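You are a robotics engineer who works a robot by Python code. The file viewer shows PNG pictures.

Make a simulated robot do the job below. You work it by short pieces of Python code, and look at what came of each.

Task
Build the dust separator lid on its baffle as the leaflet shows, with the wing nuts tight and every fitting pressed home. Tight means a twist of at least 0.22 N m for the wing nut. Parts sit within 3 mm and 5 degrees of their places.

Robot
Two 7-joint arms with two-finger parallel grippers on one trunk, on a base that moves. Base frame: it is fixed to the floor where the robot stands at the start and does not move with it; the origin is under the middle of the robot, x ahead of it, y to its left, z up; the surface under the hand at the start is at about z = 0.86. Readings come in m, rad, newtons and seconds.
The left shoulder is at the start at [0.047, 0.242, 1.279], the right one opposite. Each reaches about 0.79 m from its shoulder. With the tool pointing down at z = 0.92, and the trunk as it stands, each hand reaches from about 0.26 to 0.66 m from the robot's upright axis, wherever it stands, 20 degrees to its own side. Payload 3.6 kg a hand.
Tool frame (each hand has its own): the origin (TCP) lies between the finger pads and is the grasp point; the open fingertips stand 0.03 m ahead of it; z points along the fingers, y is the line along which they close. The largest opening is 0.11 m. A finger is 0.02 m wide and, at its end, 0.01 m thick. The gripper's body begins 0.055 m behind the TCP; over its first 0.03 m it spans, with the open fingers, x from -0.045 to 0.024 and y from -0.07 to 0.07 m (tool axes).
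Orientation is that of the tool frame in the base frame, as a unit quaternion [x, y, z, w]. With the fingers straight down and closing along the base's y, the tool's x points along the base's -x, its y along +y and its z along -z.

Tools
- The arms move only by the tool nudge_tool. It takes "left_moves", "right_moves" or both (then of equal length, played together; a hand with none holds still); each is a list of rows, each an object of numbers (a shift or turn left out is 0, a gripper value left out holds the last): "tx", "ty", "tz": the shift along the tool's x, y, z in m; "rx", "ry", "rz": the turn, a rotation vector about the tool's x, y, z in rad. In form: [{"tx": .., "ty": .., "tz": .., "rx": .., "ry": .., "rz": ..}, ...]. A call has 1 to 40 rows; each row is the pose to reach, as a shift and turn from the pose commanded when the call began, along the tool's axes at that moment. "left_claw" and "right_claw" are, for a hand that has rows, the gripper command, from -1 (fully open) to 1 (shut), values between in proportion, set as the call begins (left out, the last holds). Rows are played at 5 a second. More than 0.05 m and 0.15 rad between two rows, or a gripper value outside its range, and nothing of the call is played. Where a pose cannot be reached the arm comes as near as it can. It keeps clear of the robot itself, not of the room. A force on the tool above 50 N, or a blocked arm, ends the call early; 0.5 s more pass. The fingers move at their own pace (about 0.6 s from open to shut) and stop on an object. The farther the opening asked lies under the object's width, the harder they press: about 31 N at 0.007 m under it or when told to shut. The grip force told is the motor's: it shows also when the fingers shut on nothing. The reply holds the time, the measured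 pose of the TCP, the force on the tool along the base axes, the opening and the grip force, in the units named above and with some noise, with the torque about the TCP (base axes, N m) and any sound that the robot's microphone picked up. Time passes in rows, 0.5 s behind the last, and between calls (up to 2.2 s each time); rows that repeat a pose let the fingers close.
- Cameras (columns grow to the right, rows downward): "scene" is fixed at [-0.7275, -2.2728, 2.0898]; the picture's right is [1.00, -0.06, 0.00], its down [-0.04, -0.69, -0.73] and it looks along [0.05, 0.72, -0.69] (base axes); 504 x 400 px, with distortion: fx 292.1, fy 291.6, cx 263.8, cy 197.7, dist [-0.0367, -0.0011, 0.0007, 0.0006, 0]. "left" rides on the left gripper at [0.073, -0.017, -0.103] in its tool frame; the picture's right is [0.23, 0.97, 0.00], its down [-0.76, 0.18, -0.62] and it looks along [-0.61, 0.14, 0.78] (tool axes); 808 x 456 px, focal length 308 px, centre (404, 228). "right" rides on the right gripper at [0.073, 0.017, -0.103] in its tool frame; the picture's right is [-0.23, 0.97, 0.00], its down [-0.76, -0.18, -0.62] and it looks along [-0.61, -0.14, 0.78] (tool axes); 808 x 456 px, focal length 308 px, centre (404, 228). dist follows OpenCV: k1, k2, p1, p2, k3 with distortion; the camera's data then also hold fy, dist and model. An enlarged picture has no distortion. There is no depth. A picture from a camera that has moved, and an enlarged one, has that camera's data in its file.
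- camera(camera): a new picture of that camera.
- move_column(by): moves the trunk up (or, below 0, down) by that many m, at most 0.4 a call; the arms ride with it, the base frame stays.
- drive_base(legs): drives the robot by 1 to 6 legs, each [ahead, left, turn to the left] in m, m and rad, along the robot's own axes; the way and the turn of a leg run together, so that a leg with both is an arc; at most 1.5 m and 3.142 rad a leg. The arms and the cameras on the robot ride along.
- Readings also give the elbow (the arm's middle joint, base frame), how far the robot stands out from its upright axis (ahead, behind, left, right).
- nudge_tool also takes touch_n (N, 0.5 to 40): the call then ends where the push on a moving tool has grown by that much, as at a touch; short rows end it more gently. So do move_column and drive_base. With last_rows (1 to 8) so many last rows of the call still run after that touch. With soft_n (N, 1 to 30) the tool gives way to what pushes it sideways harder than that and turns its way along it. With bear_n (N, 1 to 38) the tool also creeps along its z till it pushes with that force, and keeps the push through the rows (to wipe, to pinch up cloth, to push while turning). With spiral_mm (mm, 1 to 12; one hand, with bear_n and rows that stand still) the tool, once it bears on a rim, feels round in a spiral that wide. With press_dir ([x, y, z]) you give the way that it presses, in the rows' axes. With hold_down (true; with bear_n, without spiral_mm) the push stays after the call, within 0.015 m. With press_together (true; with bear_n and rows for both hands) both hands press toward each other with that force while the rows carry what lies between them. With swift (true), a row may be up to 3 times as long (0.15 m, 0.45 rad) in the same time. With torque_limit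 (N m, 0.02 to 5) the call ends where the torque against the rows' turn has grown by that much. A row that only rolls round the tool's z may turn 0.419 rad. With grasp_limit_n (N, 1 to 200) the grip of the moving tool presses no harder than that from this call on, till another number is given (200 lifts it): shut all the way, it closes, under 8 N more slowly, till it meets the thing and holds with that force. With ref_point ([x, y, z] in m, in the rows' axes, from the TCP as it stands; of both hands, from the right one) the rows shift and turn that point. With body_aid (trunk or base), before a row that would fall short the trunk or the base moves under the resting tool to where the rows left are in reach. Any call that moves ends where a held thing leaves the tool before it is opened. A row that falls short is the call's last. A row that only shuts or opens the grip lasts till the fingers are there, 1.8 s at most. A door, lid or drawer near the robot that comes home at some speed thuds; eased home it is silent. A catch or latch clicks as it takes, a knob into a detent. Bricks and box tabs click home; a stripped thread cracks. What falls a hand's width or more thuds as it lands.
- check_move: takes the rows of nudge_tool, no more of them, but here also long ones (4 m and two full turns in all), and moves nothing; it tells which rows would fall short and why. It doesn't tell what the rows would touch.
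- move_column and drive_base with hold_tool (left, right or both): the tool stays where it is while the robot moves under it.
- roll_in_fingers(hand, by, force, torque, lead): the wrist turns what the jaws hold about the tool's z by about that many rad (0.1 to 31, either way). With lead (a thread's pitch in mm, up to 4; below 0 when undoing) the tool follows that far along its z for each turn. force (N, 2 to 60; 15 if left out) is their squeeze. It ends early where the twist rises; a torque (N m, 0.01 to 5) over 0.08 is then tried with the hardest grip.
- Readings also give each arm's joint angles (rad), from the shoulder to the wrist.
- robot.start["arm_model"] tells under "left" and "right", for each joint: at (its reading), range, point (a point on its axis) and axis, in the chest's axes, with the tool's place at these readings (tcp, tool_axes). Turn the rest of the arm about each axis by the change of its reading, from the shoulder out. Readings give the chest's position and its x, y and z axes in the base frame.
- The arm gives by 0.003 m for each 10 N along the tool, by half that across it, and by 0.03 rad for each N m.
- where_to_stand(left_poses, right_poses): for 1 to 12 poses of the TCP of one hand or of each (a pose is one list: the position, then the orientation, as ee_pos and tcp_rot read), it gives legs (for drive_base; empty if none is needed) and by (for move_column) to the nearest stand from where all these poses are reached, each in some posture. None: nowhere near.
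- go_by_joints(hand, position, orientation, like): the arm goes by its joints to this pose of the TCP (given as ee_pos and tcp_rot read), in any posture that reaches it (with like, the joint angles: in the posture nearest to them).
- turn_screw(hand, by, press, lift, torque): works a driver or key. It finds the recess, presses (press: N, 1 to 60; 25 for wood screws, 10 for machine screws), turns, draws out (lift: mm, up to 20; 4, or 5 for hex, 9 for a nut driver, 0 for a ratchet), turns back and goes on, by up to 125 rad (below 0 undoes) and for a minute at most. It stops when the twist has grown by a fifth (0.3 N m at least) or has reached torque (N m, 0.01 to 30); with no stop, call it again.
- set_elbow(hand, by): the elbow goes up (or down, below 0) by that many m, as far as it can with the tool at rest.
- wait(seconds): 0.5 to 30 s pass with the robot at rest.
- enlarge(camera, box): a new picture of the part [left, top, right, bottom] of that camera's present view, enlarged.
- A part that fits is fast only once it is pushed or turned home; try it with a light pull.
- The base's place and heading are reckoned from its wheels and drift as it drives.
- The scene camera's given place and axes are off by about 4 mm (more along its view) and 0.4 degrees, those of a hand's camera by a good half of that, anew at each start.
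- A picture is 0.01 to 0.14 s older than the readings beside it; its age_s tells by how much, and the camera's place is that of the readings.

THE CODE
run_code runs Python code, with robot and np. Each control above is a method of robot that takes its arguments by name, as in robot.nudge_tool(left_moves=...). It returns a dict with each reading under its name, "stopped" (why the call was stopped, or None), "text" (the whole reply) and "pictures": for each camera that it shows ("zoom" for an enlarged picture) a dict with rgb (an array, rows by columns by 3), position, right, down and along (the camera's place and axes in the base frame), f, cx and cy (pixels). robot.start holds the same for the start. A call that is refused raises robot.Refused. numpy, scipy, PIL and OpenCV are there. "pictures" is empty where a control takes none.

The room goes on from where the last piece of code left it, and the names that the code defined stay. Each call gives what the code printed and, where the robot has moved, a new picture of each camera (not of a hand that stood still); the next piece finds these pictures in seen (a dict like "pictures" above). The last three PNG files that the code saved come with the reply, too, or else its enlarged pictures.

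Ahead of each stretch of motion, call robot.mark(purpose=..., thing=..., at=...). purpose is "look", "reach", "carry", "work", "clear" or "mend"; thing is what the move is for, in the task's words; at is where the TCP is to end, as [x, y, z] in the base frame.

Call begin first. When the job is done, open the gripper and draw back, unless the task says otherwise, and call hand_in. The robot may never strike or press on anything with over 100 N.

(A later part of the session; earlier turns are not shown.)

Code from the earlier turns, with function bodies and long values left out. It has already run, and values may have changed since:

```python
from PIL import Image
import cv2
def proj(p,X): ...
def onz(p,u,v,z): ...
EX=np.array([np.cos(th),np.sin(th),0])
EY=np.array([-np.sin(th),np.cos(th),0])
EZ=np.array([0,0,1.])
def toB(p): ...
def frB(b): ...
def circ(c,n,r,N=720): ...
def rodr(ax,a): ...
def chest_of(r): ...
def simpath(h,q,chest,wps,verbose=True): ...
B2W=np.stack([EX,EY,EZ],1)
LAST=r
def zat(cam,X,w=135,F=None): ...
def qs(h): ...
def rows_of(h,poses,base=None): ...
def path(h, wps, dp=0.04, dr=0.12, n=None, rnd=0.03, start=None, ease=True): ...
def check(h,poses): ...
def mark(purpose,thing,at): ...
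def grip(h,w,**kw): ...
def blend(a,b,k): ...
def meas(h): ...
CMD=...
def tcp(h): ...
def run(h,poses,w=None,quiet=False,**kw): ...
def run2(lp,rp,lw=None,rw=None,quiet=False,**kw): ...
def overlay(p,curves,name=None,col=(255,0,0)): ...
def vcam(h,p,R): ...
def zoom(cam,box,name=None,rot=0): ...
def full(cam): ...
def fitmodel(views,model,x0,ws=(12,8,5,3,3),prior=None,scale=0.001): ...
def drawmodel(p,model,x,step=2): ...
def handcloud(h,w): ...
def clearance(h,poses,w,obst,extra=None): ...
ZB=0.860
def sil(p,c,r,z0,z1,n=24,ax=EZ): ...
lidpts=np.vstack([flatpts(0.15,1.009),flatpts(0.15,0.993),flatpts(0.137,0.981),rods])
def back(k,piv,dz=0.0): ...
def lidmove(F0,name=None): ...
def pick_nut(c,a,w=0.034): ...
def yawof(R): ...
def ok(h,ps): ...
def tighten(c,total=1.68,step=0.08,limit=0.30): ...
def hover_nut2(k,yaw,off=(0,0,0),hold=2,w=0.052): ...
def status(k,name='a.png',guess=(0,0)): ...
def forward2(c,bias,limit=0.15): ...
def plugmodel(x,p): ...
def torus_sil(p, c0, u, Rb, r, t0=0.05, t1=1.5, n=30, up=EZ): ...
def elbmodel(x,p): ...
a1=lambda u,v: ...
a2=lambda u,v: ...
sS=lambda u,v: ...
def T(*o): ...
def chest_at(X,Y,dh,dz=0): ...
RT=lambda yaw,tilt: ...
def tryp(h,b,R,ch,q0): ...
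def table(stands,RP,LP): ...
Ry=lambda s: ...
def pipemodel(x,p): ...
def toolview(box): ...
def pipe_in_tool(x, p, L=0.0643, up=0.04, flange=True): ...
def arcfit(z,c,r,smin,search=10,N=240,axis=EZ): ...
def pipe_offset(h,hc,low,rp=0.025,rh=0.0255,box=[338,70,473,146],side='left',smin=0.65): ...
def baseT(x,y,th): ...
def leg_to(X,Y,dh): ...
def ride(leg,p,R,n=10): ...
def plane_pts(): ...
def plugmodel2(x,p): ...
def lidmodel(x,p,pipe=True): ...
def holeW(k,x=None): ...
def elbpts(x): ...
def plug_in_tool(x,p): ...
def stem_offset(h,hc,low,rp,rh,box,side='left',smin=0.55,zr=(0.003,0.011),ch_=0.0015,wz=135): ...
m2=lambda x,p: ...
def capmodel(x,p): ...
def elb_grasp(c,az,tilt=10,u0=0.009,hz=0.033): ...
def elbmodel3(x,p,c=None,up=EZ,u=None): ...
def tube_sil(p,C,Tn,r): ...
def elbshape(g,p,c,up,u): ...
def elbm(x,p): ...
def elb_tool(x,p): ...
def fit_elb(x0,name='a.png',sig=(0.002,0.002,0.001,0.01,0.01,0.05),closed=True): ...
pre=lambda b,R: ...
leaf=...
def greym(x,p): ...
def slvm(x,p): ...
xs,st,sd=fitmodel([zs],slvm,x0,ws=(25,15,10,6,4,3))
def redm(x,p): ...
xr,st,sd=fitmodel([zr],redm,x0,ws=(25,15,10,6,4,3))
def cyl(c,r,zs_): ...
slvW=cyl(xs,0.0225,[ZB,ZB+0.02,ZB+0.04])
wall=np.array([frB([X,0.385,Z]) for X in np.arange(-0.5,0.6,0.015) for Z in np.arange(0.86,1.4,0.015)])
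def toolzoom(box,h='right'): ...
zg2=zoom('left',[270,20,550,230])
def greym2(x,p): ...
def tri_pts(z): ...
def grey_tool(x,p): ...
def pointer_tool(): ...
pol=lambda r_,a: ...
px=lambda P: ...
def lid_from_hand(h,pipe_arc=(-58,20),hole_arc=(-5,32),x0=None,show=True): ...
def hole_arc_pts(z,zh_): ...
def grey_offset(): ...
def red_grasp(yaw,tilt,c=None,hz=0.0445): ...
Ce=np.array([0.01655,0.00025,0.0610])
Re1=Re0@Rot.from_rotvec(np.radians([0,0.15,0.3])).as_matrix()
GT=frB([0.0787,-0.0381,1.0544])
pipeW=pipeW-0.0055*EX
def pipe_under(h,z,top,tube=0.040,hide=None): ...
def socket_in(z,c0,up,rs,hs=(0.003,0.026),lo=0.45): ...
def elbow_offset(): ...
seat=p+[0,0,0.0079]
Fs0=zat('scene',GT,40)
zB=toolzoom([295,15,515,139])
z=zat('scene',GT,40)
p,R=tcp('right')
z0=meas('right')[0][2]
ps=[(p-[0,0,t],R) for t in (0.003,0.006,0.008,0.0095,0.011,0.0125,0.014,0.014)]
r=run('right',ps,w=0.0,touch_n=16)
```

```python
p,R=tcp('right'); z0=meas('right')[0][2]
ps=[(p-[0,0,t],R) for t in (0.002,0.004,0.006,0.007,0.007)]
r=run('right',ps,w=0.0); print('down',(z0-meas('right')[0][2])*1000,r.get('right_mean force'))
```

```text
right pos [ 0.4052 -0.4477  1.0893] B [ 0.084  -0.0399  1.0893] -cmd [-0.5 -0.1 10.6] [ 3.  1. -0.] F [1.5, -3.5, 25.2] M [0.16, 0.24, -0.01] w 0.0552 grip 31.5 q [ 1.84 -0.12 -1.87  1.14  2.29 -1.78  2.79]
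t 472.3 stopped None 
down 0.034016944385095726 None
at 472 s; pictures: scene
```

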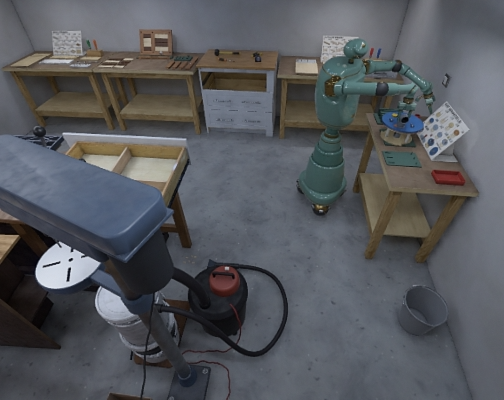

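```python
p,R=tcp('right'); r=run('right',[(p+[0,0,t],R) for t in (0.006,0.0103)],w=0.0)
CMD['right']=blend(tcp('right'),meas('right'),0.5); p,R=tcp('right'); pm,Rm=blend(meas('right'),tcp('right'),0.3)
cS=pm+Rm@Ce; print('socket bottom',toB(cS))
z=toolzoom([295,75,430,151]); t,a_,ac=tri_pts(z); Image.fromarray(z['rgb']).save('a.png')
zw_=zoom('right',[295,75,430,151]); print([((toB(onz(zw_,*uv,1.0154))-toB(cS))[:2]*1000).round(1) for uv in t])
def elbW(c,u):
    P=[circ(c+[0,0,z],EZ,0.029,30) for z in (0,0.01,0.02,0.03)]
    for t in np.linspace(0,np.pi/2,12):
        e1=-u*np.cos(t)+EZ*np.sin(t); P.append(circ(c+[0,0,0.028]+0.031*u+0.031*e1,u*np.sin(t)+EZ*np.cos(t),0.028,30))
    return np.vstack(P+[circ(c+[0,0,0.059]+s*u,u,0.029,30) for s in (0.04,0.048)])
u=Rm@Re1[:,0]; u[2]=0; u/=np.linalg.norm(u); EW=elbW(cS,u); yw=yawof(R)
def tippose(tilt,zedge,uo=0.0):
    Rn=RT(yw,tilt); return np.r_[(cS+uo*u)[:2],zedge]-Rn@np.array([0.01,0,0.03]),Rn
ps=[(p,R)]*2+path('right',[tippose(24,1.048),tippose(29,1.024)],dp=0.018,dr=0.1,rnd=0.006)
clearance('right',ps[2:]+[tippose(29,1.0144)],0.063,dict(elbow=EW,pipe=pipeW)); check('right',ps+[tippose(29,1.012)])
```

```text
right pos [ 0.4053 -0.4477  1.0893] B [ 0.084  -0.0398  1.0893] -cmd [-0.4 -0.1  0.3] [ 3.  1. -0.] F [0.2, -0.3, 2.2] M [0.0, 0.03, -0.04] w 0.0552 grip 31.2 q [ 1.84 -0.11 -1.87  1.16  2.29 -1.78  2.8 ]
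t 472.9 stopped None 
socket bottom [ 0.0784 -0.0393  1.0263]
[array([-19.9, -21.9]), array([ -0.7, -49.5]), array([  7.5, -37.8])]
elbow: fingers 0.002@0 body 0.007@6
pipe: fingers 0.032@6 body 0.028@6
check: every row is in reach
at 473 s; pictures: scene, a.png
```

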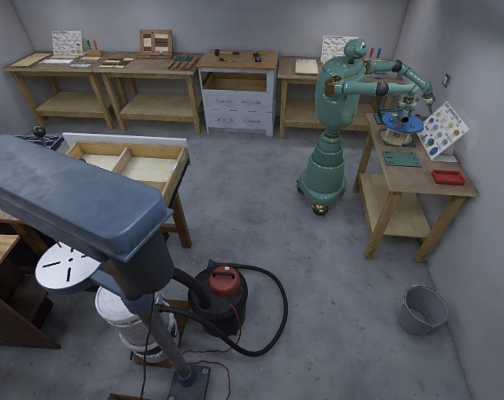

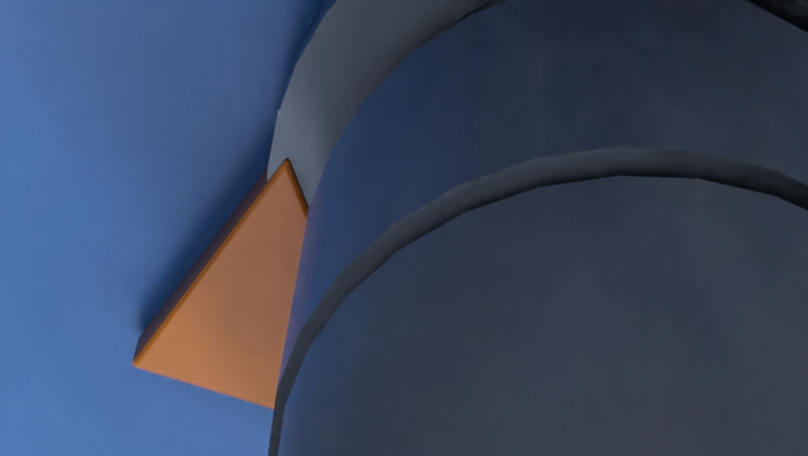

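```python
ps2=ps+[tippose(29,z_) for z_ in (1.020,1.017,1.0145,1.012,1.0095,1.007)]; ok('right',ps2)
mark('mend','grey inlet pipe',tippose(29,1.0144)[0])
r=run('right',ps2,w=0.0612,touch_n=15); pm,Rm=meas('right'); print('tip edge z',(pm+Rm@np.array([0.01,0,0.03]))[2])
z=zat('scene',GT,40); Image.fromarray(cv2.resize(z['rgb'],None,fx=1.5,fy=1.5,interpolation=cv2.INTER_CUBIC)).save('b.png')
```

```text
right pos [ 0.4088 -0.4366  1.0467] B [ 0.0725 -0.0383  1.0467] -cmd [0. 0. 0.] [0. 0. 0.] F [1.3, -0.5, 3.7] M [-0.02, 0.08, 0.0] w 0.0607 grip 0.1 q [ 1.81 -0.34 -2.06  1.04  2.22 -1.87  2.95]
t 477.0 stopped stopped in row 14 (right hand): the force on the tool changed by as much as was asked; the commanded pose now lies on the row's line, as far along as the tool got ['heard: snap', "stopped in row 14 (right hand): the force on the tool changed by as much as was asked; the commanded pose now lies on the row's line, as far along as the tool got"]
tip edge z 1.0155647010946125
at 477 s; pictures: scene, right, b.png
```

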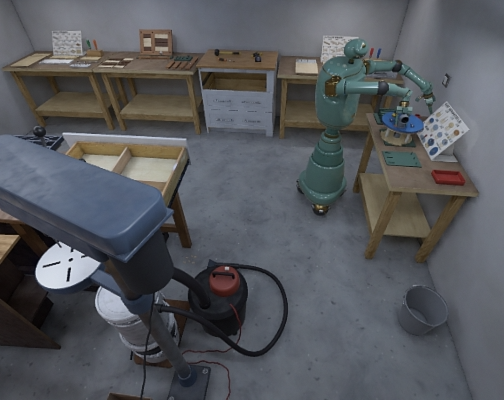

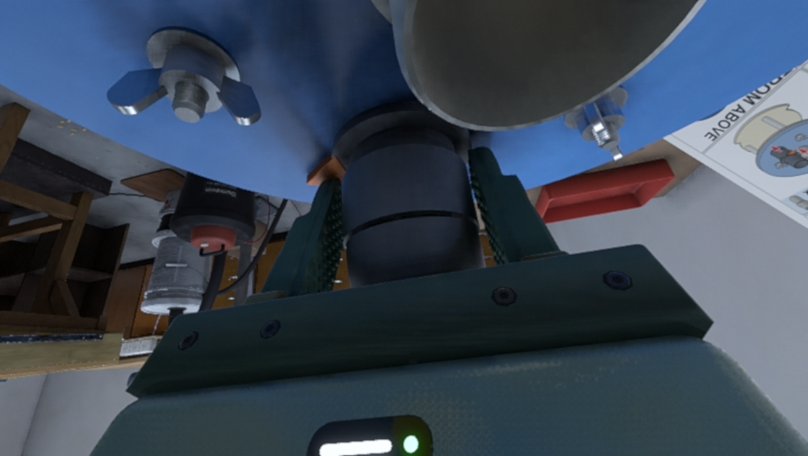

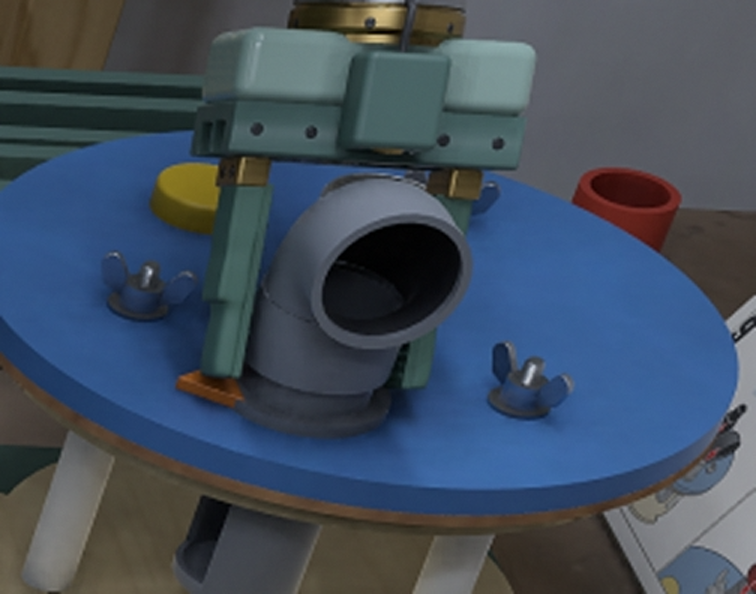

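```python
zr=zoom('left',[283,20,543,167]); 
def redm2(x,p): 
    cs=redm(x,p); return [cs[0]]+cs[2:]
xr2,st,sd=fitmodel([zr],redm2,xr,ws=(12,8,5,3),prior=lambda x:(x-xr)/np.r_[1,1,0.0005,0.0003,0.0003,0.0005,0.0003]); print('reducer',toB(np.r_[xr2[:2],0]),xr2[2:],st)
Image.fromarray(drawmodel(zr,redm2,xr2)).save('a.png')
print('wall foot',toB(onz(full('left'),470,127,ZB)))
cR=np.r_[xr2[:2],ZB]; gR,RR=red_grasp(-10,27)
p,R=tcp('right'); gp=frB([0.17,-0.19,1.16]); Rp=RT(40,38)
pr=path('right',[(p+[0,0,0.075]-0.012*EX,RT(yw,22)),(frB([0.10,-0.075,1.175]),RT(-65,15)),(frB([0.145,-0.14,1.175]),RT(-12,22)),(gp,Rp)],dp=0.035,dr=0.145,rnd=0.015); print(len(pr))
clearance('right',pr,0.075,dict(elbow=EW,pipe=pipeW)); check('right',pr)
q=simpath('right',qs('right'),chest_of(LAST),[('%d'%i,)+pr[i] for i in range(4,len(pr),5)]+[('end',)+pr[-1]])
print(proj(vcam('right',gp,Rp),np.array([frB([-0.005,0,z_]) for z_ in (1.01,1.055,1.11)])).round())
pl=path('left',[(gR-0.045*RR[:,2],RR),(gR,RR)],dp=0.022,rnd=0.008); clearance('left',pl,0.052,dict(wall=wall,leaf=leaf,slv=slvW,red=cyl(xr2,0.0175,ZB+np.array([0.05,0.06,0.072])))); check('left',pl)
```

```text
reducer [-0.2622  0.3277  0.    ] [0.073  0.0174 0.0154 0.0423 0.0286] {0: (114, 0.68), 1: (42, 1.0), 2: (51, 1.0), 3: (24, 1.0), 4: (22, 0.32), 5: (24, 1.0), 6: (24, 1.0)}
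wall foot [-0.3144  0.3827  0.86  ]
20
elbow: fingers 0.008@0 body 0.024@0
pipe: fingers 0.039@0 body 0.049@0
check: every row is in reach
4        err 0.000 marg 0.12 q [ 2.1  -0.05 -1.94  1.39  2.37 -1.73  2.55] elbow [ 0.2  -0.31  1.4 ] wrist [ 0.04 -0.08  1.34]
9        err 0.000 marg 0.42 q [ 2.02  0.33 -1.73  1.84  2.07 -1.68  2.02] elbow [ 0.31 -0.37  1.38] wrist [ 0.1  -0.17  1.35]
14       err 0.000 marg 0.38 q [ 1.79  0.69 -1.51  2.13  1.85 -1.5   1.24] elbow [ 0.38 -0.45  1.31] wrist [ 0.17 -0.25  1.34]
19       err 0.000 marg 0.34 q [ 1.53  0.93 -1.31  2.17  1.98 -1.27  0.33] elbow [ 0.4  -0.52  1.26] wrist [ 0.25 -0.28  1.31]
end      err 0.000 marg 0.35 q [ 1.53  0.93 -1.31  2.17  1.98 -1.27  0.33] elbow [ 0.4  -0.52  1.26] wrist [ 0.25 -0.28  1.31]
[[432. 156.]
 [437. 188.]
 [444. 228.]]
wall: fingers 0.039@4 body 0.040@4
leaf: fingers 0.082@0 body 0.050@0
slv: fingers 0.066@4 body 0.076@4
red: fingers 0.009@2 body 0.055@4
check: every row is in reach
at 477 s; pictures: scene, a.png
```

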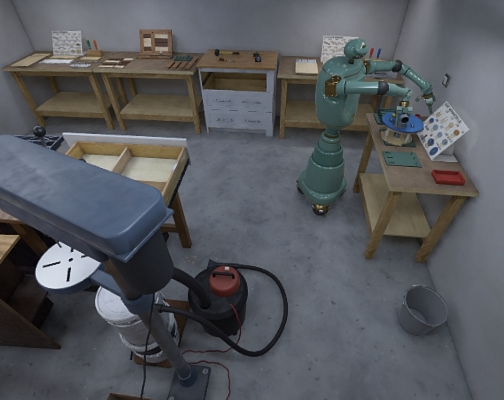

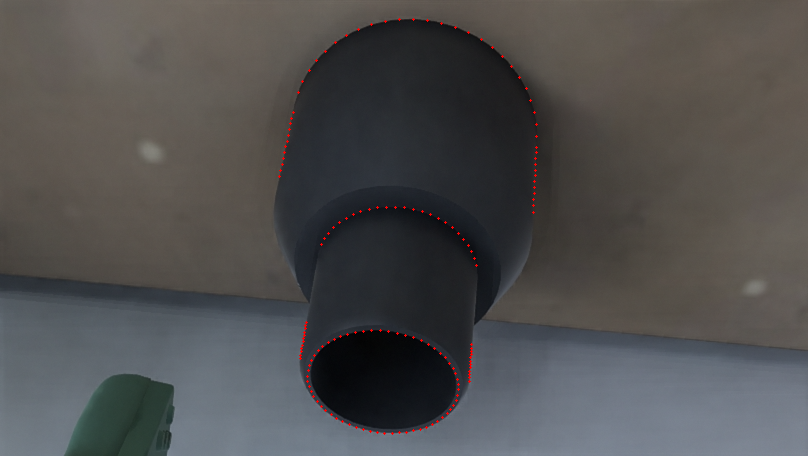

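```python
pl=path('left',[(gR-0.045*RR[:,2],RR),(gR,RR)],n=9,rnd=0.008); pl=[tcp('left')]*(len(pr)-len(pl))+pl
assert robot.check_move(left_moves=rows_of('left',pl),right_moves=rows_of('right',pr))['text'].startswith('every')
mark('reach','black reducer',gR); r=run2(pl,pr,lw=0.052,rw=0.09); assert not r['stopped'] and np.linalg.norm(r['left_wrist_force'])<2.5
RBOX=[255,45,555,245]
def red_tool(x,p):
    up=upR+np.array([x[3],x[4],0]); up/=np.linalg.norm(up); c=x[:3]; d=p['position']-c; d-=(d@up)*up; d/=np.linalg.norm(d)
    def a(z,r,lo): C=circ(c+z*up,up,r,120); return (C,(C-c-z*up)@d/r>lo)
    return [a(0.0723,0.015,-2),a(0.0422,0.0174,0.5),a(0.0005,0.0288,0.35)]+sil(p,c,0.0288,0.003,0.02,ax=up)
pm,Rm=blend(meas('left'),tcp('left'),0.4); upR=Rm.T@EZ; zt=toolzoom(RBOX,'left'); x0=np.r_[Rm.T@(cR-pm),0,0]; print(x0.round(4))
xrt,st,sd=fitmodel([zt],red_tool,x0,ws=(8,5,3),prior=lambda x:(x-x0)/np.r_[0.003,0.003,0.002,0.004,0.004]); print((xrt*1000).round(2),st)
Image.fromarray(drawmodel(zt,red_tool,xrt)).save('a.png')
```

```text
left pos [ 0.8184 -0.1688  0.9362] B [-0.2625  0.3184  0.9362] -cmd [-0.4 -0.9  0.3] [-0. -2. -1.] F [0.3, -0.6, -0.6] M [-0.02, 0.0, 0.0] w 0.0521 grip 0.1 q [ 1.44  0.83 -1.86  0.79  1.79 -0.83  0.66]
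right pos [ 0.2418 -0.5071  1.159 ] B [ 0.171  -0.1905  1.159 ] -cmd [-0.5 -0.7 -0.8] [-2. -3.  4.] F [-0.4, 0.1, -0.1] M [0.0, 0.0, 0.0] w 0.0903 grip 0.0 q [ 1.33  0.88 -1.06  2.17  1.98 -1.46  0.39]
t 481.5 stopped None 
[0.0265 0.0009 0.0719 0.     0.    ]
[26.28  0.66 71.36 11.52 -3.2 ] {0: (112, 0.76), 1: (21, 1.0), 2: (43, 1.0), 3: (24, 0.96), 4: (13, 0.23)}
at 481 s; pictures: scene, right, left, a.png
```

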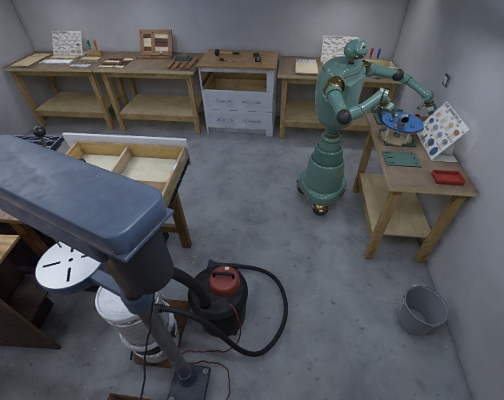

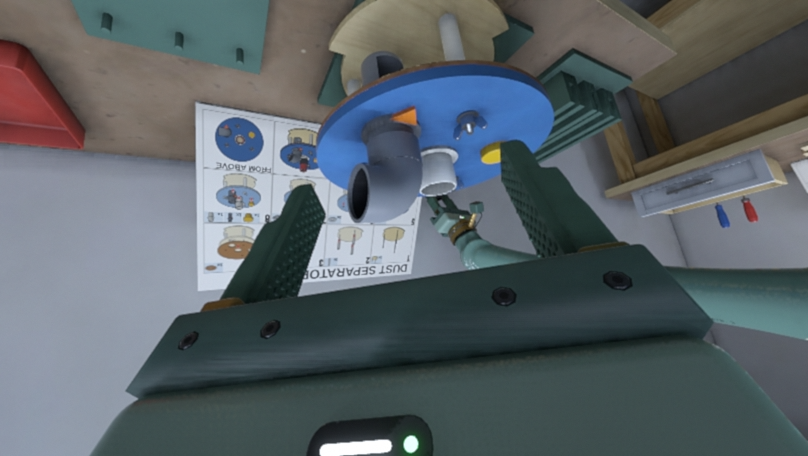

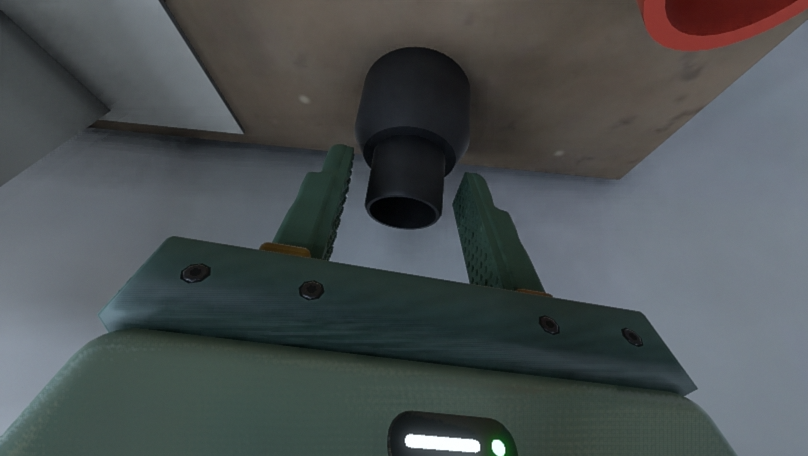

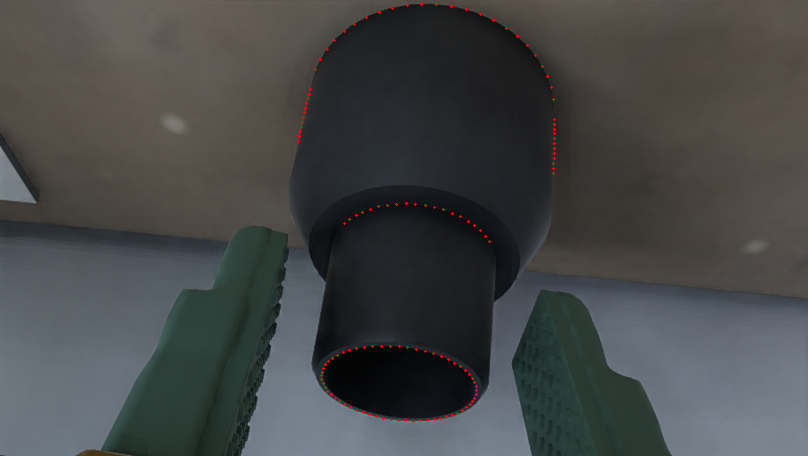

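```python
r=grip('left',0.0,grasp_limit_n=200); assert 0.031<r['left_width']<0.037
zt=toolzoom(RBOX,'left'); xrt2,st,sd=fitmodel([zt],red_tool,xrt,ws=(8,5,3),prior=lambda x:(x-xrt)/np.r_[0.003,0.003,0.002,0.01,0.01]); print((xrt2*1000).round(2),st)
Cr=xrt2[:3].copy(); upr=upR+np.r_[xrt2[3:5]-xrt[3:5],0]; upr/=np.linalg.norm(upr); print('up change mrad',((xrt2-xrt)[3:]*1000).round(1))
def level(R,up):
    w=R@up; ax=np.cross(w,EZ); s=np.linalg.norm(ax); return rodr(ax/s,np.arcsin(s))@R if s>1e-9 else R
WT=frB([-0.0048,-0.0002,1.0544]); Rt=level(RT(-50,27),upr); g=WT+[0,0,0.008]-Rt@Cr; print(toB(g))
p,R=tcp('left'); ps=path('left',[(p+[0,0,0.04]-0.01*EY,R),(frB([-0.255,0.20,1.08]),RT(-20,27)),(frB([-0.15,0.07,1.16]),RT(-38,27)),(np.r_[g[:2],1.168]-0.01*EX,Rt),(g,Rt)],dp=0.04,rnd=0.022); ps+=[ps[-1]]
loadR=np.vstack([circ(Cr+z_*upr,upr,0.029,20) for z_ in (0,0.03)])
clearance('left',ps[:-3],0.035,dict(lid=lidpts,pipe=pipeW,elbow=EW,leaf=leaf,wall=wall,slv=slvW,right=tcp('right')[0]+np.vstack(handcloud('right',0.09))@tcp('right')[1].T),extra=loadR); ok('left',ps)
mark('carry','black reducer',g); r=run('left',ps,w=0.0); assert 0.031<r['left_width']<0.037
zh=toolzoom([315,0,515,113],'left'); Image.fromarray(zh['rgb']).save('a.png'); z=zat('right',WT,135); Image.fromarray(z['rgb']).save('b.png')
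```

```text
left pos [ 0.8187 -0.1691  0.9366] B [-0.2624  0.3187  0.9366] -cmd [-0.1 -0.9  0.6] [ 2. -1.  1.] F [-1.0, 1.0, -0.4] M [-0.02, 0.0, -0.01] w 0.0334 grip 30.9 q [ 1.44  0.83 -1.86  0.78  1.79 -0.83  0.66]
t 482.5 stopped None 
[26.11  0.96 71.67 11.71 -2.51] {0: (116, 0.71), 1: (25, 1.0), 2: (47, 1.0), 3: (24, 0.83), 4: (21, 0.29)}
up change mrad [0.2 0.7]
[-0.0114 -0.007   1.1381]
lid: fingers 0.102@8 body 0.134@2 load 0.058@11
pipe: fingers 0.081@12 body 0.157@13 load 0.036@12
elbow: fingers 0.088@13 body 0.142@13 load 0.066@13
leaf: fingers 0.080@3 body 0.046@1 load 0.081@4
wall: fingers 0.044@0 body 0.045@0 load 0.034@0
slv: fingers 0.075@0 body 0.095@0 load 0.049@1
right: fingers 0.219@13 body 0.193@13 load 0.226@13
left pos [ 0.4539 -0.3587  1.138 ] B [-0.0121 -0.0074  1.138 ] -cmd [-0.2  0.6 -0.1] [-3.  1.  2.] F [0.1, -0.5, -0.7] M [-0.01, 0.05, 0.01] w 0.0334 grip 30.9 q [ 1.99  0.77 -1.85  2.1   1.73 -1.38  1.48]
t 486.2 stopped None
at 486 s; pictures: scene, left, a.png, b.png
```

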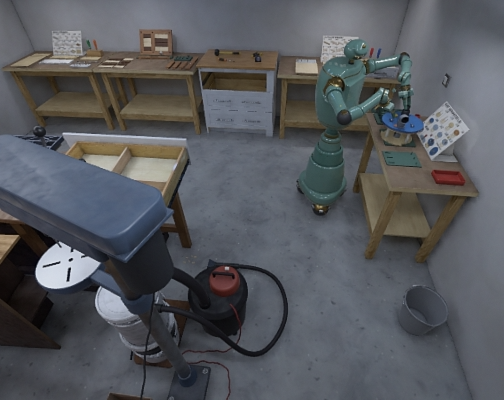

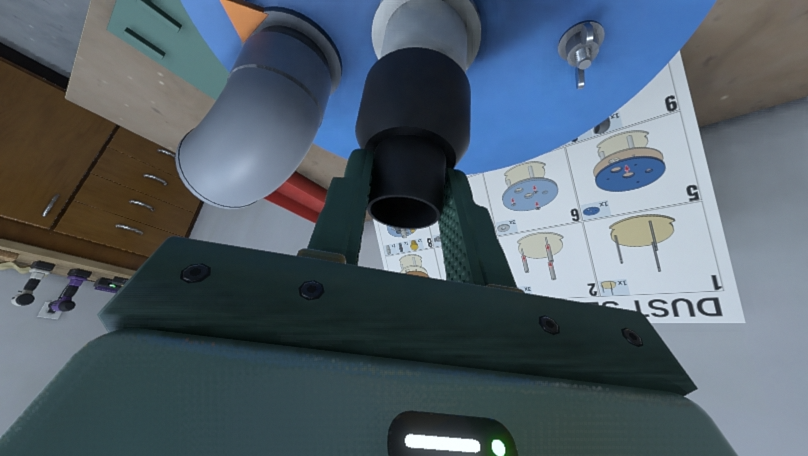

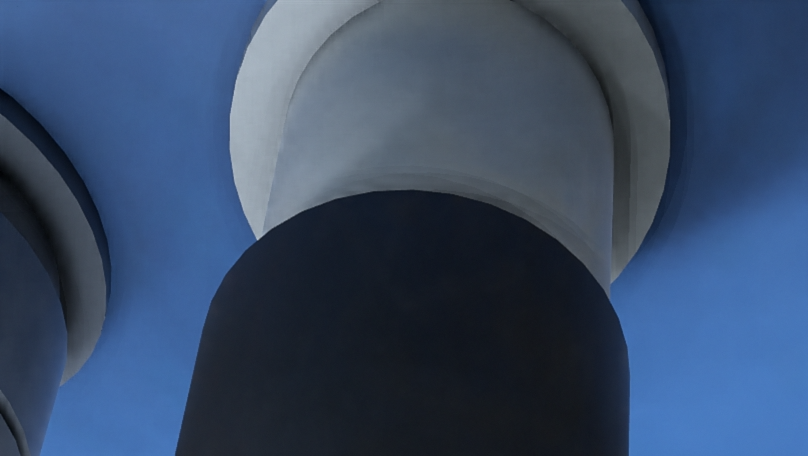

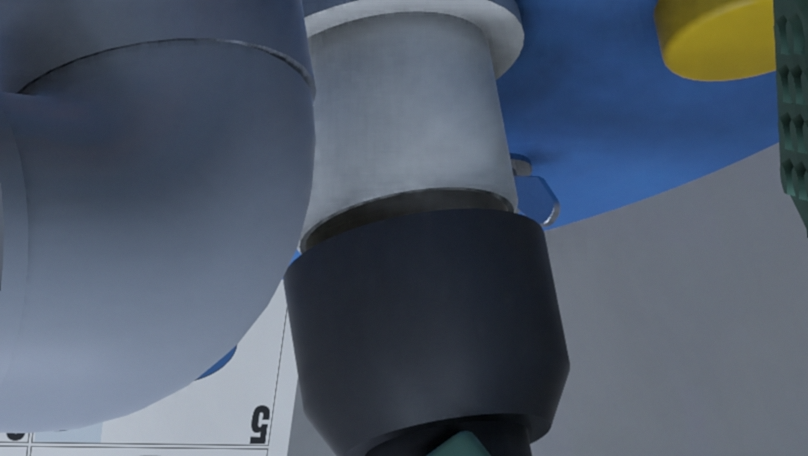

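```python
def lateral(z,cA,modA,cB,modB,ws=(12,8,5,3)):
    v=(z['position']-cA)*[1,1,0]; v/=np.linalg.norm(v); t=np.cross(EZ,v); out=[]; cur=[]
    for c,m in ((cA,modA),(cB,modB)):
        mdl=lambda x,p:m(p,c+x[0]*t+x[1]*EZ+x[2]*v); x,st,sd=fitmodel([z],mdl,np.zeros(3),ws=ws,prior=lambda x:x/np.r_[0.005,0.005,0.001]); out.append(c+x[0]*t+x[1]*EZ+x[2]*v); cur+=[C[vi][::2] for C,vi in mdl(x,z) if vi.any()]; print('   ',(x*1000).round(2),st)
    o=z['position']; ang=[((c-o)@t)/(-(c-o)@v) for c in out]; D=-(cA-o)@v
    return t,(ang[0]-ang[1])*D,out[0][2]-out[1][2],overlay(z,cur)
def near_arc(p,c,r,lo,hi=2):
    C=circ(c,EZ,r,180); d=(p['position']-c)*[1,1,0]; d/=np.linalg.norm(d); s=(C-c)@d/r; return (C,(s>lo)&(s<hi))
def red_offset():
    pm,Rm=blend(meas('left'),tcp('left'),0.4); cB=pm+Rm@Cr
    sock=lambda p,c:[near_arc(p,c+[0,0,0.0004],0.0288,0.35)]+sil(p,c,0.0288,0.003,0.016)
    t1,e1,h1,im1=lateral(zoom('left',[315,0,515,113]),WT,lambda p,c:sil(p,c,0.025,-0.034,-0.016)+[near_arc(p,c-[0,0,0.04],0.033,-0.1,0.6)],cB,sock)
    t2,e2,h2,im2=lateral(zat('right',WT,135),WT,lambda p,c:[near_arc(p,c,0.0228,0.1),sil(p,c,0.025,-0.03,-0.003)[SI]],cB,sock)
    e=np.linalg.solve(np.array([t1[:2],t2[:2]]),[e1,e2]); print('lateral own %.2f side %.2f gap %.1f/%.1f'%(e1*1000,e2*1000,-h1*1000,-h2*1000),'=> pipe - socket bench',(B2W.T@np.r_[e,0]*1000).round(2))
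    Image.fromarray(np.vstack([im1,im2])).save('a.png'); return np.r_[e,0]
zz=zat('right',WT,135); SI=int(np.argmax([proj(zz,c[0]).mean(0)[0] for c in sil(zz,WT,0.025,-0.03,0)]))
e=red_offset()
```

```text
[-1.02 -0.44 -0.65] {0: (23, 1.0), 1: (24, 0.96), 2: (43, 1.0)}
    [ 0.14 -1.2  -0.57] {0: (70, 1.0), 1: (24, 1.0), 2: (18, 1.0)}
    [0.92 2.26 6.59] {0: (80, 0.71), 1: (24, 1.0)}
    [ 0.58 -1.58 -0.84] {0: (63, 1.0), 1: (24, 0.96), 2: (24, 1.0)}
lateral own -1.10 side 0.74 gap 7.2/4.1 => pipe - socket bench [-0.21  1.43  0.  ]
at 486 s; pictures: a.png
```

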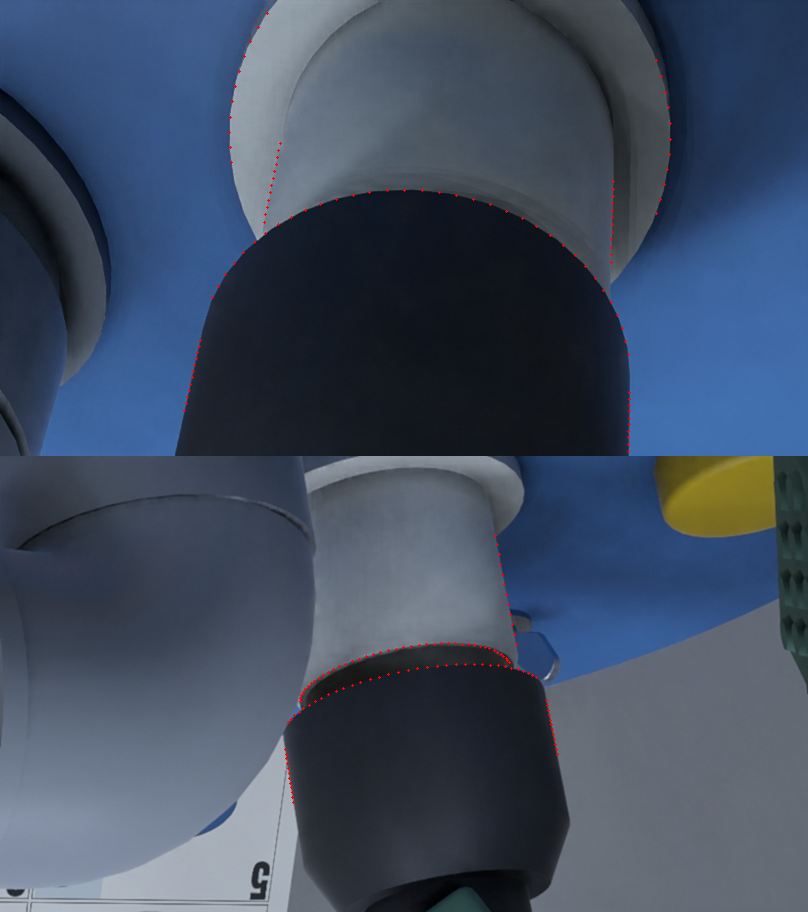

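```python
p,R=tcp('left'); z0=meas('left')[0][2]; d=B2W@np.array([-0.0002,0.0011,0]); mark('carry','black reducer',p+d-[0,0,0.031])
ps=[(p+d-[0,0,t],R) for t in (0.002,0.005,0.008,0.011,0.016,0.022,0.028,0.031)]; ok('left',ps)
r=run('left',ps,w=0.0,touch_n=6); print('down',(z0-meas('left')[0][2])*1000)
z=zat('right',WT,135); Image.fromarray(z['rgb']).save('b.png')
```

```text
left pos [ 0.4557 -0.3601  1.1071] B [-0.011  -0.0054  1.1071] -cmd [ 0.4 -0.7 -0. ] [-2.  2.  0.] F [-0.4, 0.2, -1.1] M [0.02, -0.01, -0.03] w 0.0334 grip 31.7 q [ 1.92  0.77 -1.87  2.1   1.63 -1.34  1.49]
t 488.3 stopped None 
down 30.90180778877638
at 488 s; pictures: scene, left, b.png
```

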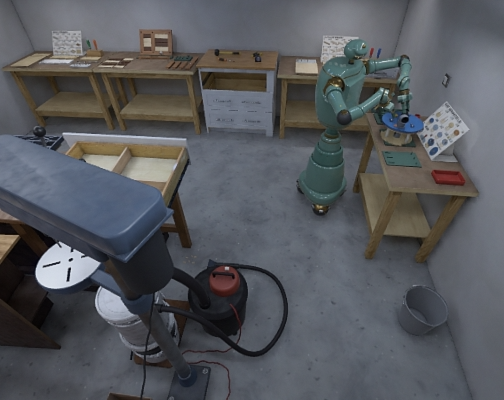

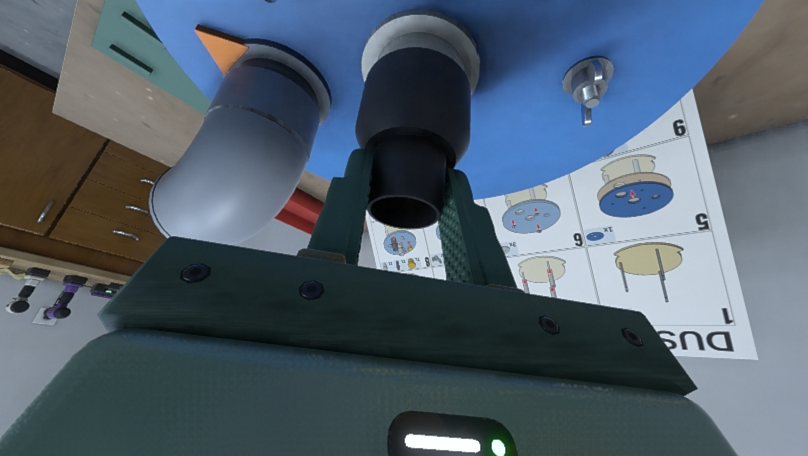

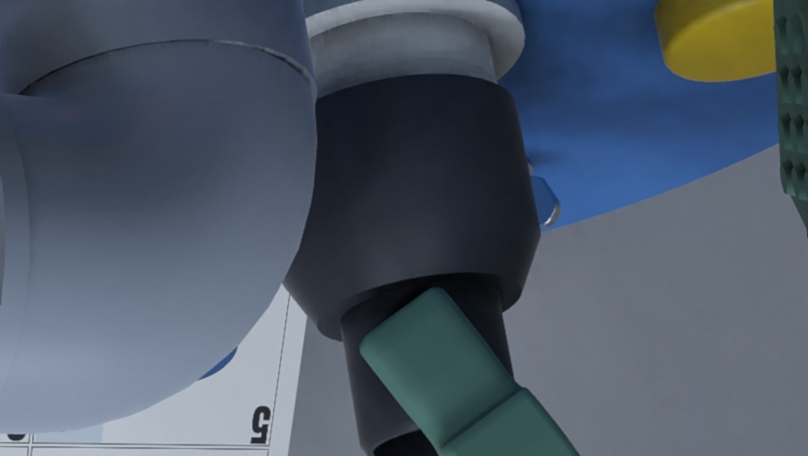

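```python
p,R=tcp('left'); z0=meas('left')[0][2]; mark('work','black reducer',p-[0,0,0.007])
ps=[(p-[0,0,t],R) for t in (0.0,0.001,0.003,0.005,0.0065,0.008,0.0095,0.011,0.0125,0.014,0.0155)]
r=run('left',ps,w=0.039,touch_n=12); print('down',(z0-meas('left')[0][2])*1000)
z=zat('right',WT,135); Image.fromarray(z['rgb']).save('b.png')
```

```text
left pos [ 0.4559 -0.3605  1.0993] B [-0.0107 -0.0051  1.0993] -cmd [0. 0. 0.] [0. 0. 0.] F [1.1, -0.1, 1.5] M [-0.03, -0.02, -0.03] w 0.0396 grip 0.2 q [ 1.9   0.77 -1.87  2.1   1.6  -1.34  1.5 ]
t 490.9 stopped stopped in row 11 (left hand): the force on the tool changed by as much as was asked; the commanded pose now lies on the row's line, as far along as the tool got ['heard: snap, pop', "stopped in row 11 (left hand): the force on the tool changed by as much as was asked; the commanded pose now lies on the row's line, as far along as the tool got"]
down 7.792482666175937
at 491 s; pictures: scene, left, b.png
```

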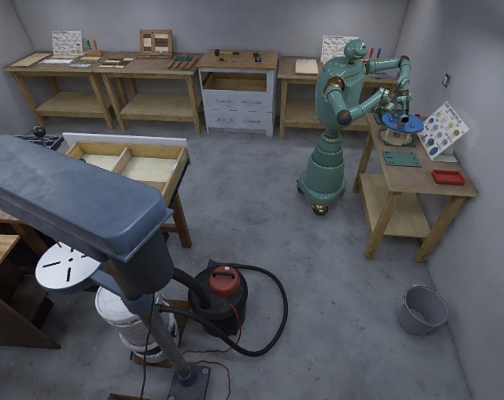

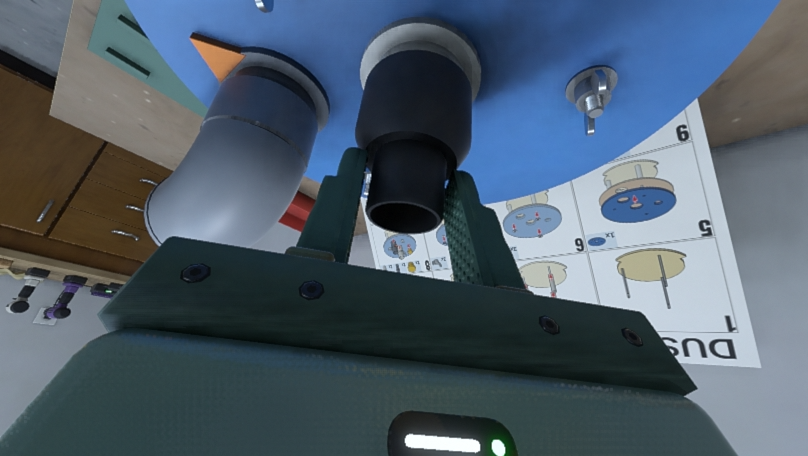

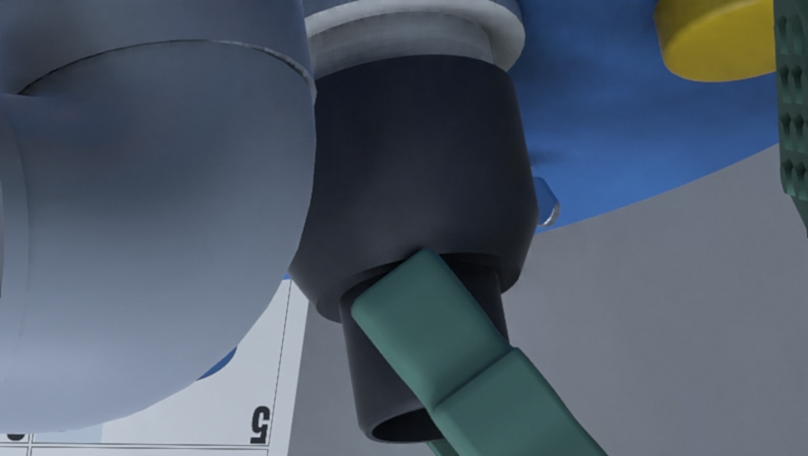

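```python
p,R=tcp('left'); z0=meas('left')[0][2]; mark('mend','black reducer',p+[0,0,0.003]); zA=zat('right',WT-[0,0,0.02],135)
ps=[(p+[0,0,t],R) for t in (0.0006,0.0006,0.0006,0.0015,0.0028,0.0036,0.0036)]
r=run('left',ps,w=0.0); print('up',(meas('left')[0][2]-z0)*1000,r.get('left_mean force'))
zB=zat('right',WT-[0,0,0.02],135); Image.fromarray(np.vstack([zA['rgb'][:300],zB['rgb'][:300]])).save('b.png')
```

```text
left pos [ 0.4547 -0.3591  1.103 ] B [-0.0118 -0.0065  1.103 ] -cmd [-1.   1.1  0.1] [ 6.  1. -1.] F [0.0, 0.2, -1.9] M [-0.08, -0.01, 0.04] w 0.0335 grip 31.1 q [ 1.91  0.76 -1.87  2.1   1.61 -1.34  1.5 ]
t 492.9 stopped None 
up 3.7187715884396955 None
at 493 s; pictures: scene, left, b.png
```

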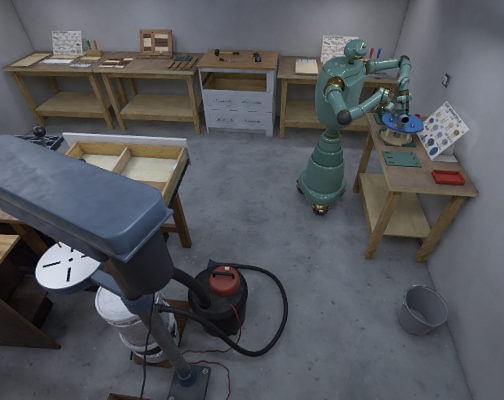

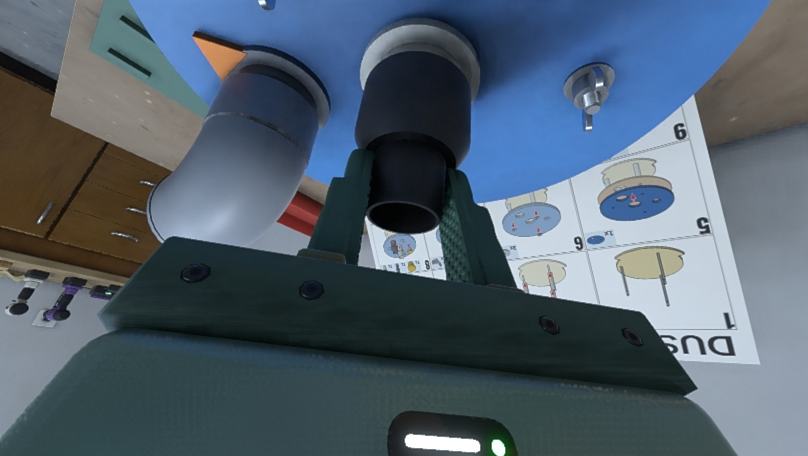

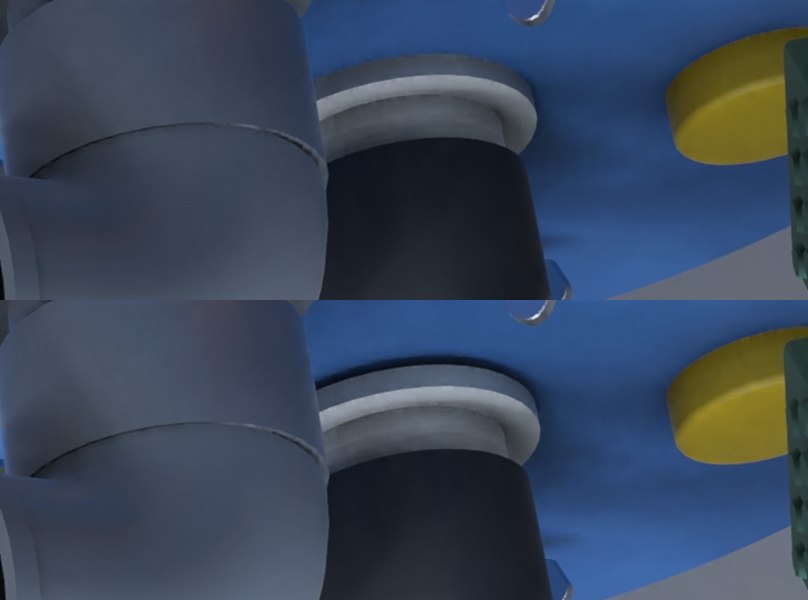

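```python
xs2,st,sd=fitmodel([zg2],lambda x,p:slvm(x,p)[:3],xs,ws=(8,5,3),prior=lambda x:(x-xs)/np.r_[1,1,0.0003,0.0002,0.0002]); print('sleeve',toB(np.r_[xs2[:2],0]),xs2[2:],st)
cS_=np.r_[(xs2[:2]+xs[:2])/2,ZB]
def slv_grasp(yaw,tilt,c):
    Rg=RT(yaw,tilt); t=np.radians(tilt); s=(0.027-0.012-0.01*np.sin(t))/np.cos(t); return c+[0,0,0.027]-(0.03-s)*Rg[:,2],Rg
gS,RS=slv_grasp(-15,15,cS_); print(toB(gS))
rack=np.array([frB([X,Y,0.93]) for X in np.arange(-0.375,-0.21,0.01) for Y in np.arange(-0.09,0.115,0.01)])
stack=np.vstack([cyl(WT,0.029,[1.027,1.04,1.057]),cyl(WT,0.0175,[1.07,1.085,1.099])])
p,R=tcp('left'); pdown=p-[0,0,0.0032]
ps=[(pdown,R)]*2+path('left',[(pdown-0.05*R[:,2]+[0,0,0.015],R),(frB([-0.17,0.09,1.13]),RT(-35,22)),(gS-0.11*RS[:,2],RS),(gS-0.05*RS[:,2],RS),(gS,RS)],dp=0.038,rnd=0.022,start=(pdown,R)); print(len(ps))
clearance('left',ps[3:],0.065,dict(stack=stack,elbow=EW,lid=lidpts,leaf=leaf,wall=wall,rack=rack,slv=cyl(cS_,0.0225,ZB+np.array([0.01,0.02,0.03,0.04]))))
mark('mend','white pipe',pdown); r=run('left',[(p-[0,0,0.002],R),(pdown,R)],w=0.0)
ok('left',ps); mark('reach','red sleeve',gS); r=run('left',ps,w=0.065); assert np.linalg.norm(r['left_wrist_force'])<2.5
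SBOX=[265,80,545,238]
def slv_tool(x,p):
    up=upS+np.array([x[3],x[4],0]); up/=np.linalg.norm(up); c=x[:3]; d=p['position']-c; d-=(d@up)*up; d/=np.linalg.norm(d)
    def a(z,r,lo,hi=2): C=circ(c+z*up,up,r,120); s=(C-c-z*up)@d/r; return (C,(s>lo)&(s<hi))
    return [a(0.040,0.018,-2),a(0.040,0.0225,0.4),a(0.040,0.0225,-2,-0.6),a(0.0,0.0225,0.45)]
pm,Rm=blend(meas('left'),tcp('left'),0.4); upS=Rm.T@EZ; zt=toolzoom(SBOX,'left'); x0=np.r_[Rm.T@(cS_-pm),0,0]; print(x0.round(4))
xst,st,sd=fitmodel([zt],slv_tool,x0,ws=(16,10,6,4,3),prior=lambda x:(x-x0)/np.r_[0.003,0.003,0.002,0.004,0.004]); print((xst*1000).round(2),st)
Image.fromarray(drawmodel(zt,slv_tool,xst)).save('a.png')
```

```text
sleeve [-0.3378  0.2416  0.    ] [0.0399 0.0225 0.0178] {0: (82, 0.98), 1: (90, 1.0), 2: (40, 0.95)}
[-0.3394  0.2381  0.9036]
19
stack: fingers 0.027@1 body 0.108@2
elbow: fingers 0.062@0 body 0.130@0
lid: fingers 0.078@6 body 0.132@8
leaf: fingers 0.125@9 body 0.119@15
wall: fingers 0.119@15 body 0.101@15
rack: fingers 0.095@10 body 0.030@15
slv: fingers 0.010@15 body 0.054@15
left pos [ 0.4544 -0.359   1.1003] B [-0.0119 -0.0069  1.1003] -cmd [-1.   1.   0.5] [ 4.  0. -0.] F [0.3, -1.0, 0.4] M [-0.02, 0.02, 0.0] w 0.0335 grip 30.9 q [ 1.9   0.76 -1.87  2.1   1.6  -1.34  1.5 ]
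t 493.6 stopped None 
left pos [ 0.7523 -0.0776  0.9043] B [-0.3409  0.2374  0.9043] -cmd [-0.3  1.3  0.6] [3. 1. 2.] F [0.2, 0.7, 0.0] M [0.02, -0.01, 0.0] w 0.0653 grip 0.1 q [ 1.49  1.1  -2.    1.12  1.91 -0.91  0.58]
t 497.9 stopped None 
[ 0.0064 -0.0009  0.0439  0.      0.    ]
[ 6.35  0.37 45.27 -4.31  0.11] {0: (120, 0.96), 1: (35, 0.91), 2: (14, 1.0), 3: (42, 1.0)}
at 498 s; pictures: scene, left, a.png
```

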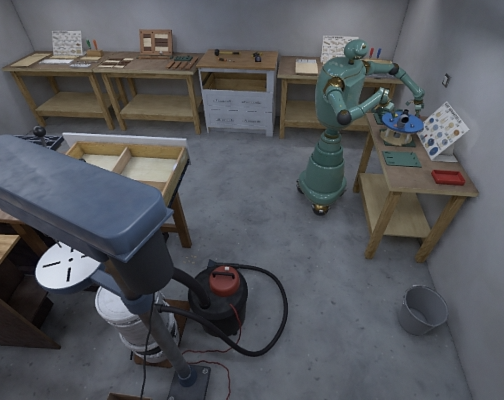

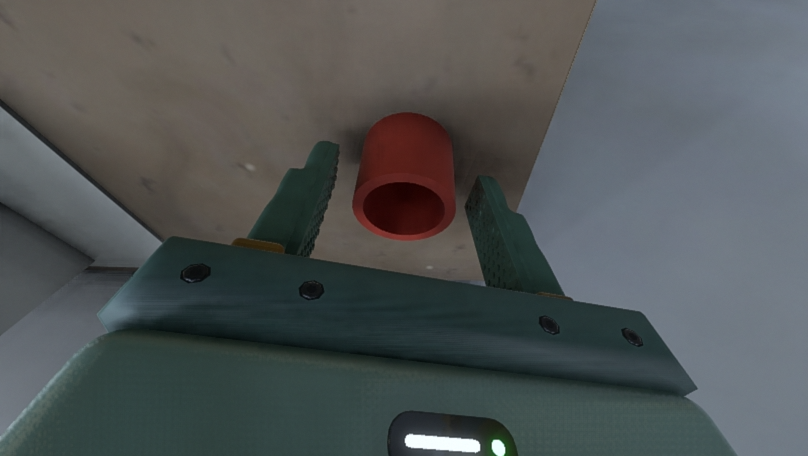

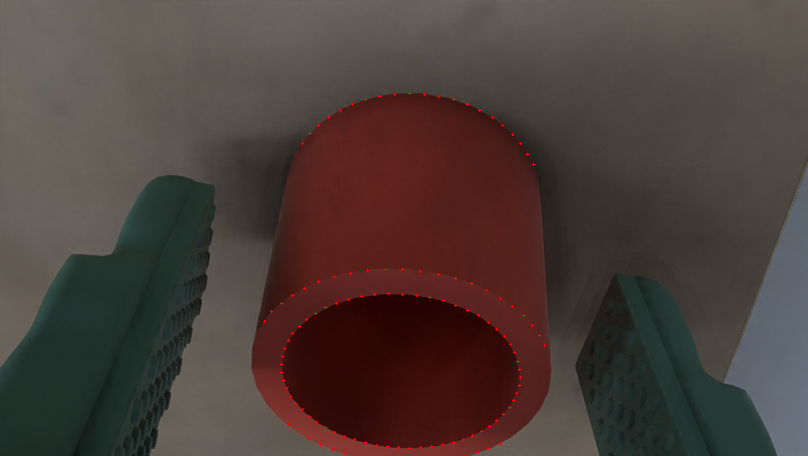

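```python
r=grip('left',0.0,grasp_limit_n=200); assert 0.041<r['left_width']<0.047
zt=toolzoom(SBOX,'left'); xst2,st,sd=fitmodel([zt],slv_tool,xst,ws=(8,5,3),prior=lambda x:(x-xst)/np.r_[0.003,0.003,0.002,0.01,0.01]); print((xst2*1000).round(2),st)
Cs=xst2[:3].copy(); ups=upS+np.r_[xst2[3:5]-xst[3:5],0]; ups/=np.linalg.norm(ups); print('up change mrad',((xst2-xst)[3:]*1000).round(1))
NT=frB([-0.0052,0.0004,1.0989]); Rt=level(RT(-50,15),ups); g=NT+[0,0,0.007]-Rt@Cs; print(toB(g))
p,R=tcp('left'); ps=path('left',[(p+[0,0,0.06],R),(frB([-0.28,0.17,1.07]),RT(-25,15)),(frB([-0.15,0.07,1.165]),RT(-40,15)),(np.r_[g[:2],1.18]-0.01*EX,Rt),(g,Rt)],dp=0.04,rnd=0.022); ps+=[ps[-1]]
loadS=np.vstack([circ(Cs+z_*ups,ups,0.0225,20) for z_ in (0,0.02)])
clearance('left',ps[:-3],0.045,dict(lid=lidpts,stack=stack,elbow=EW,leaf=leaf,rack=rack,right=tcp('right')[0]+np.vstack(handcloud('right',0.09))@tcp('right')[1].T),extra=loadS); ok('left',ps)
mark('carry','red sleeve',g); r=run('left',ps,w=0.0); assert 0.041<r['left_width']<0.047
zh=toolzoom([325,45,495,141],'left'); Image.fromarray(zh['rgb']).save('a.png'); z=zat('right',NT,135); Image.fromarray(z['rgb']).save('b.png')
```

```text
left pos [ 0.7517 -0.0784  0.9048] B [-0.34    0.237   0.9048] -cmd [-0.7  0.3  0.9] [3. 2. 1.] F [-0.3, -0.4, 0.4] M [-0.01, -0.01, -0.02] w 0.0427 grip 31.3 q [ 1.49  1.09 -2.    1.12  1.91 -0.91  0.58]
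t 498.9 stopped None 
[ 6.08  0.91 44.74 -6.41  1.19] {0: (110, 0.93), 1: (27, 0.63), 2: (11, 1.0), 3: (42, 1.0)}
up change mrad [-2.1  1.1]
[-0.0089 -0.0041  1.1507]
lid: fingers 0.100@7 body 0.149@5 load 0.093@8
stack: fingers 0.048@13 body 0.131@12 load 0.035@13
elbow: fingers 0.091@13 body 0.145@13 load 0.091@13
leaf: fingers 0.129@4 body 0.113@2 load 0.130@6
rack: fingers 0.098@3 body 0.051@0 load 0.088@3
right: fingers 0.218@13 body 0.201@13 load 0.234@13
left pos [ 0.4562 -0.3628  1.1502] B [-0.0084 -0.0045  1.1502] -cmd [-0.4 -0.3 -0.4] [2. 3. 2.] F [0.6, -0.5, -0.6] M [-0.01, 0.0, 0.0] w 0.0427 grip 31.0 q [ 2.05  0.67 -1.86  1.91  2.09 -1.51  1.34]
t 502.8 stopped None
at 503 s; pictures: scene, left, a.png, b.png
```

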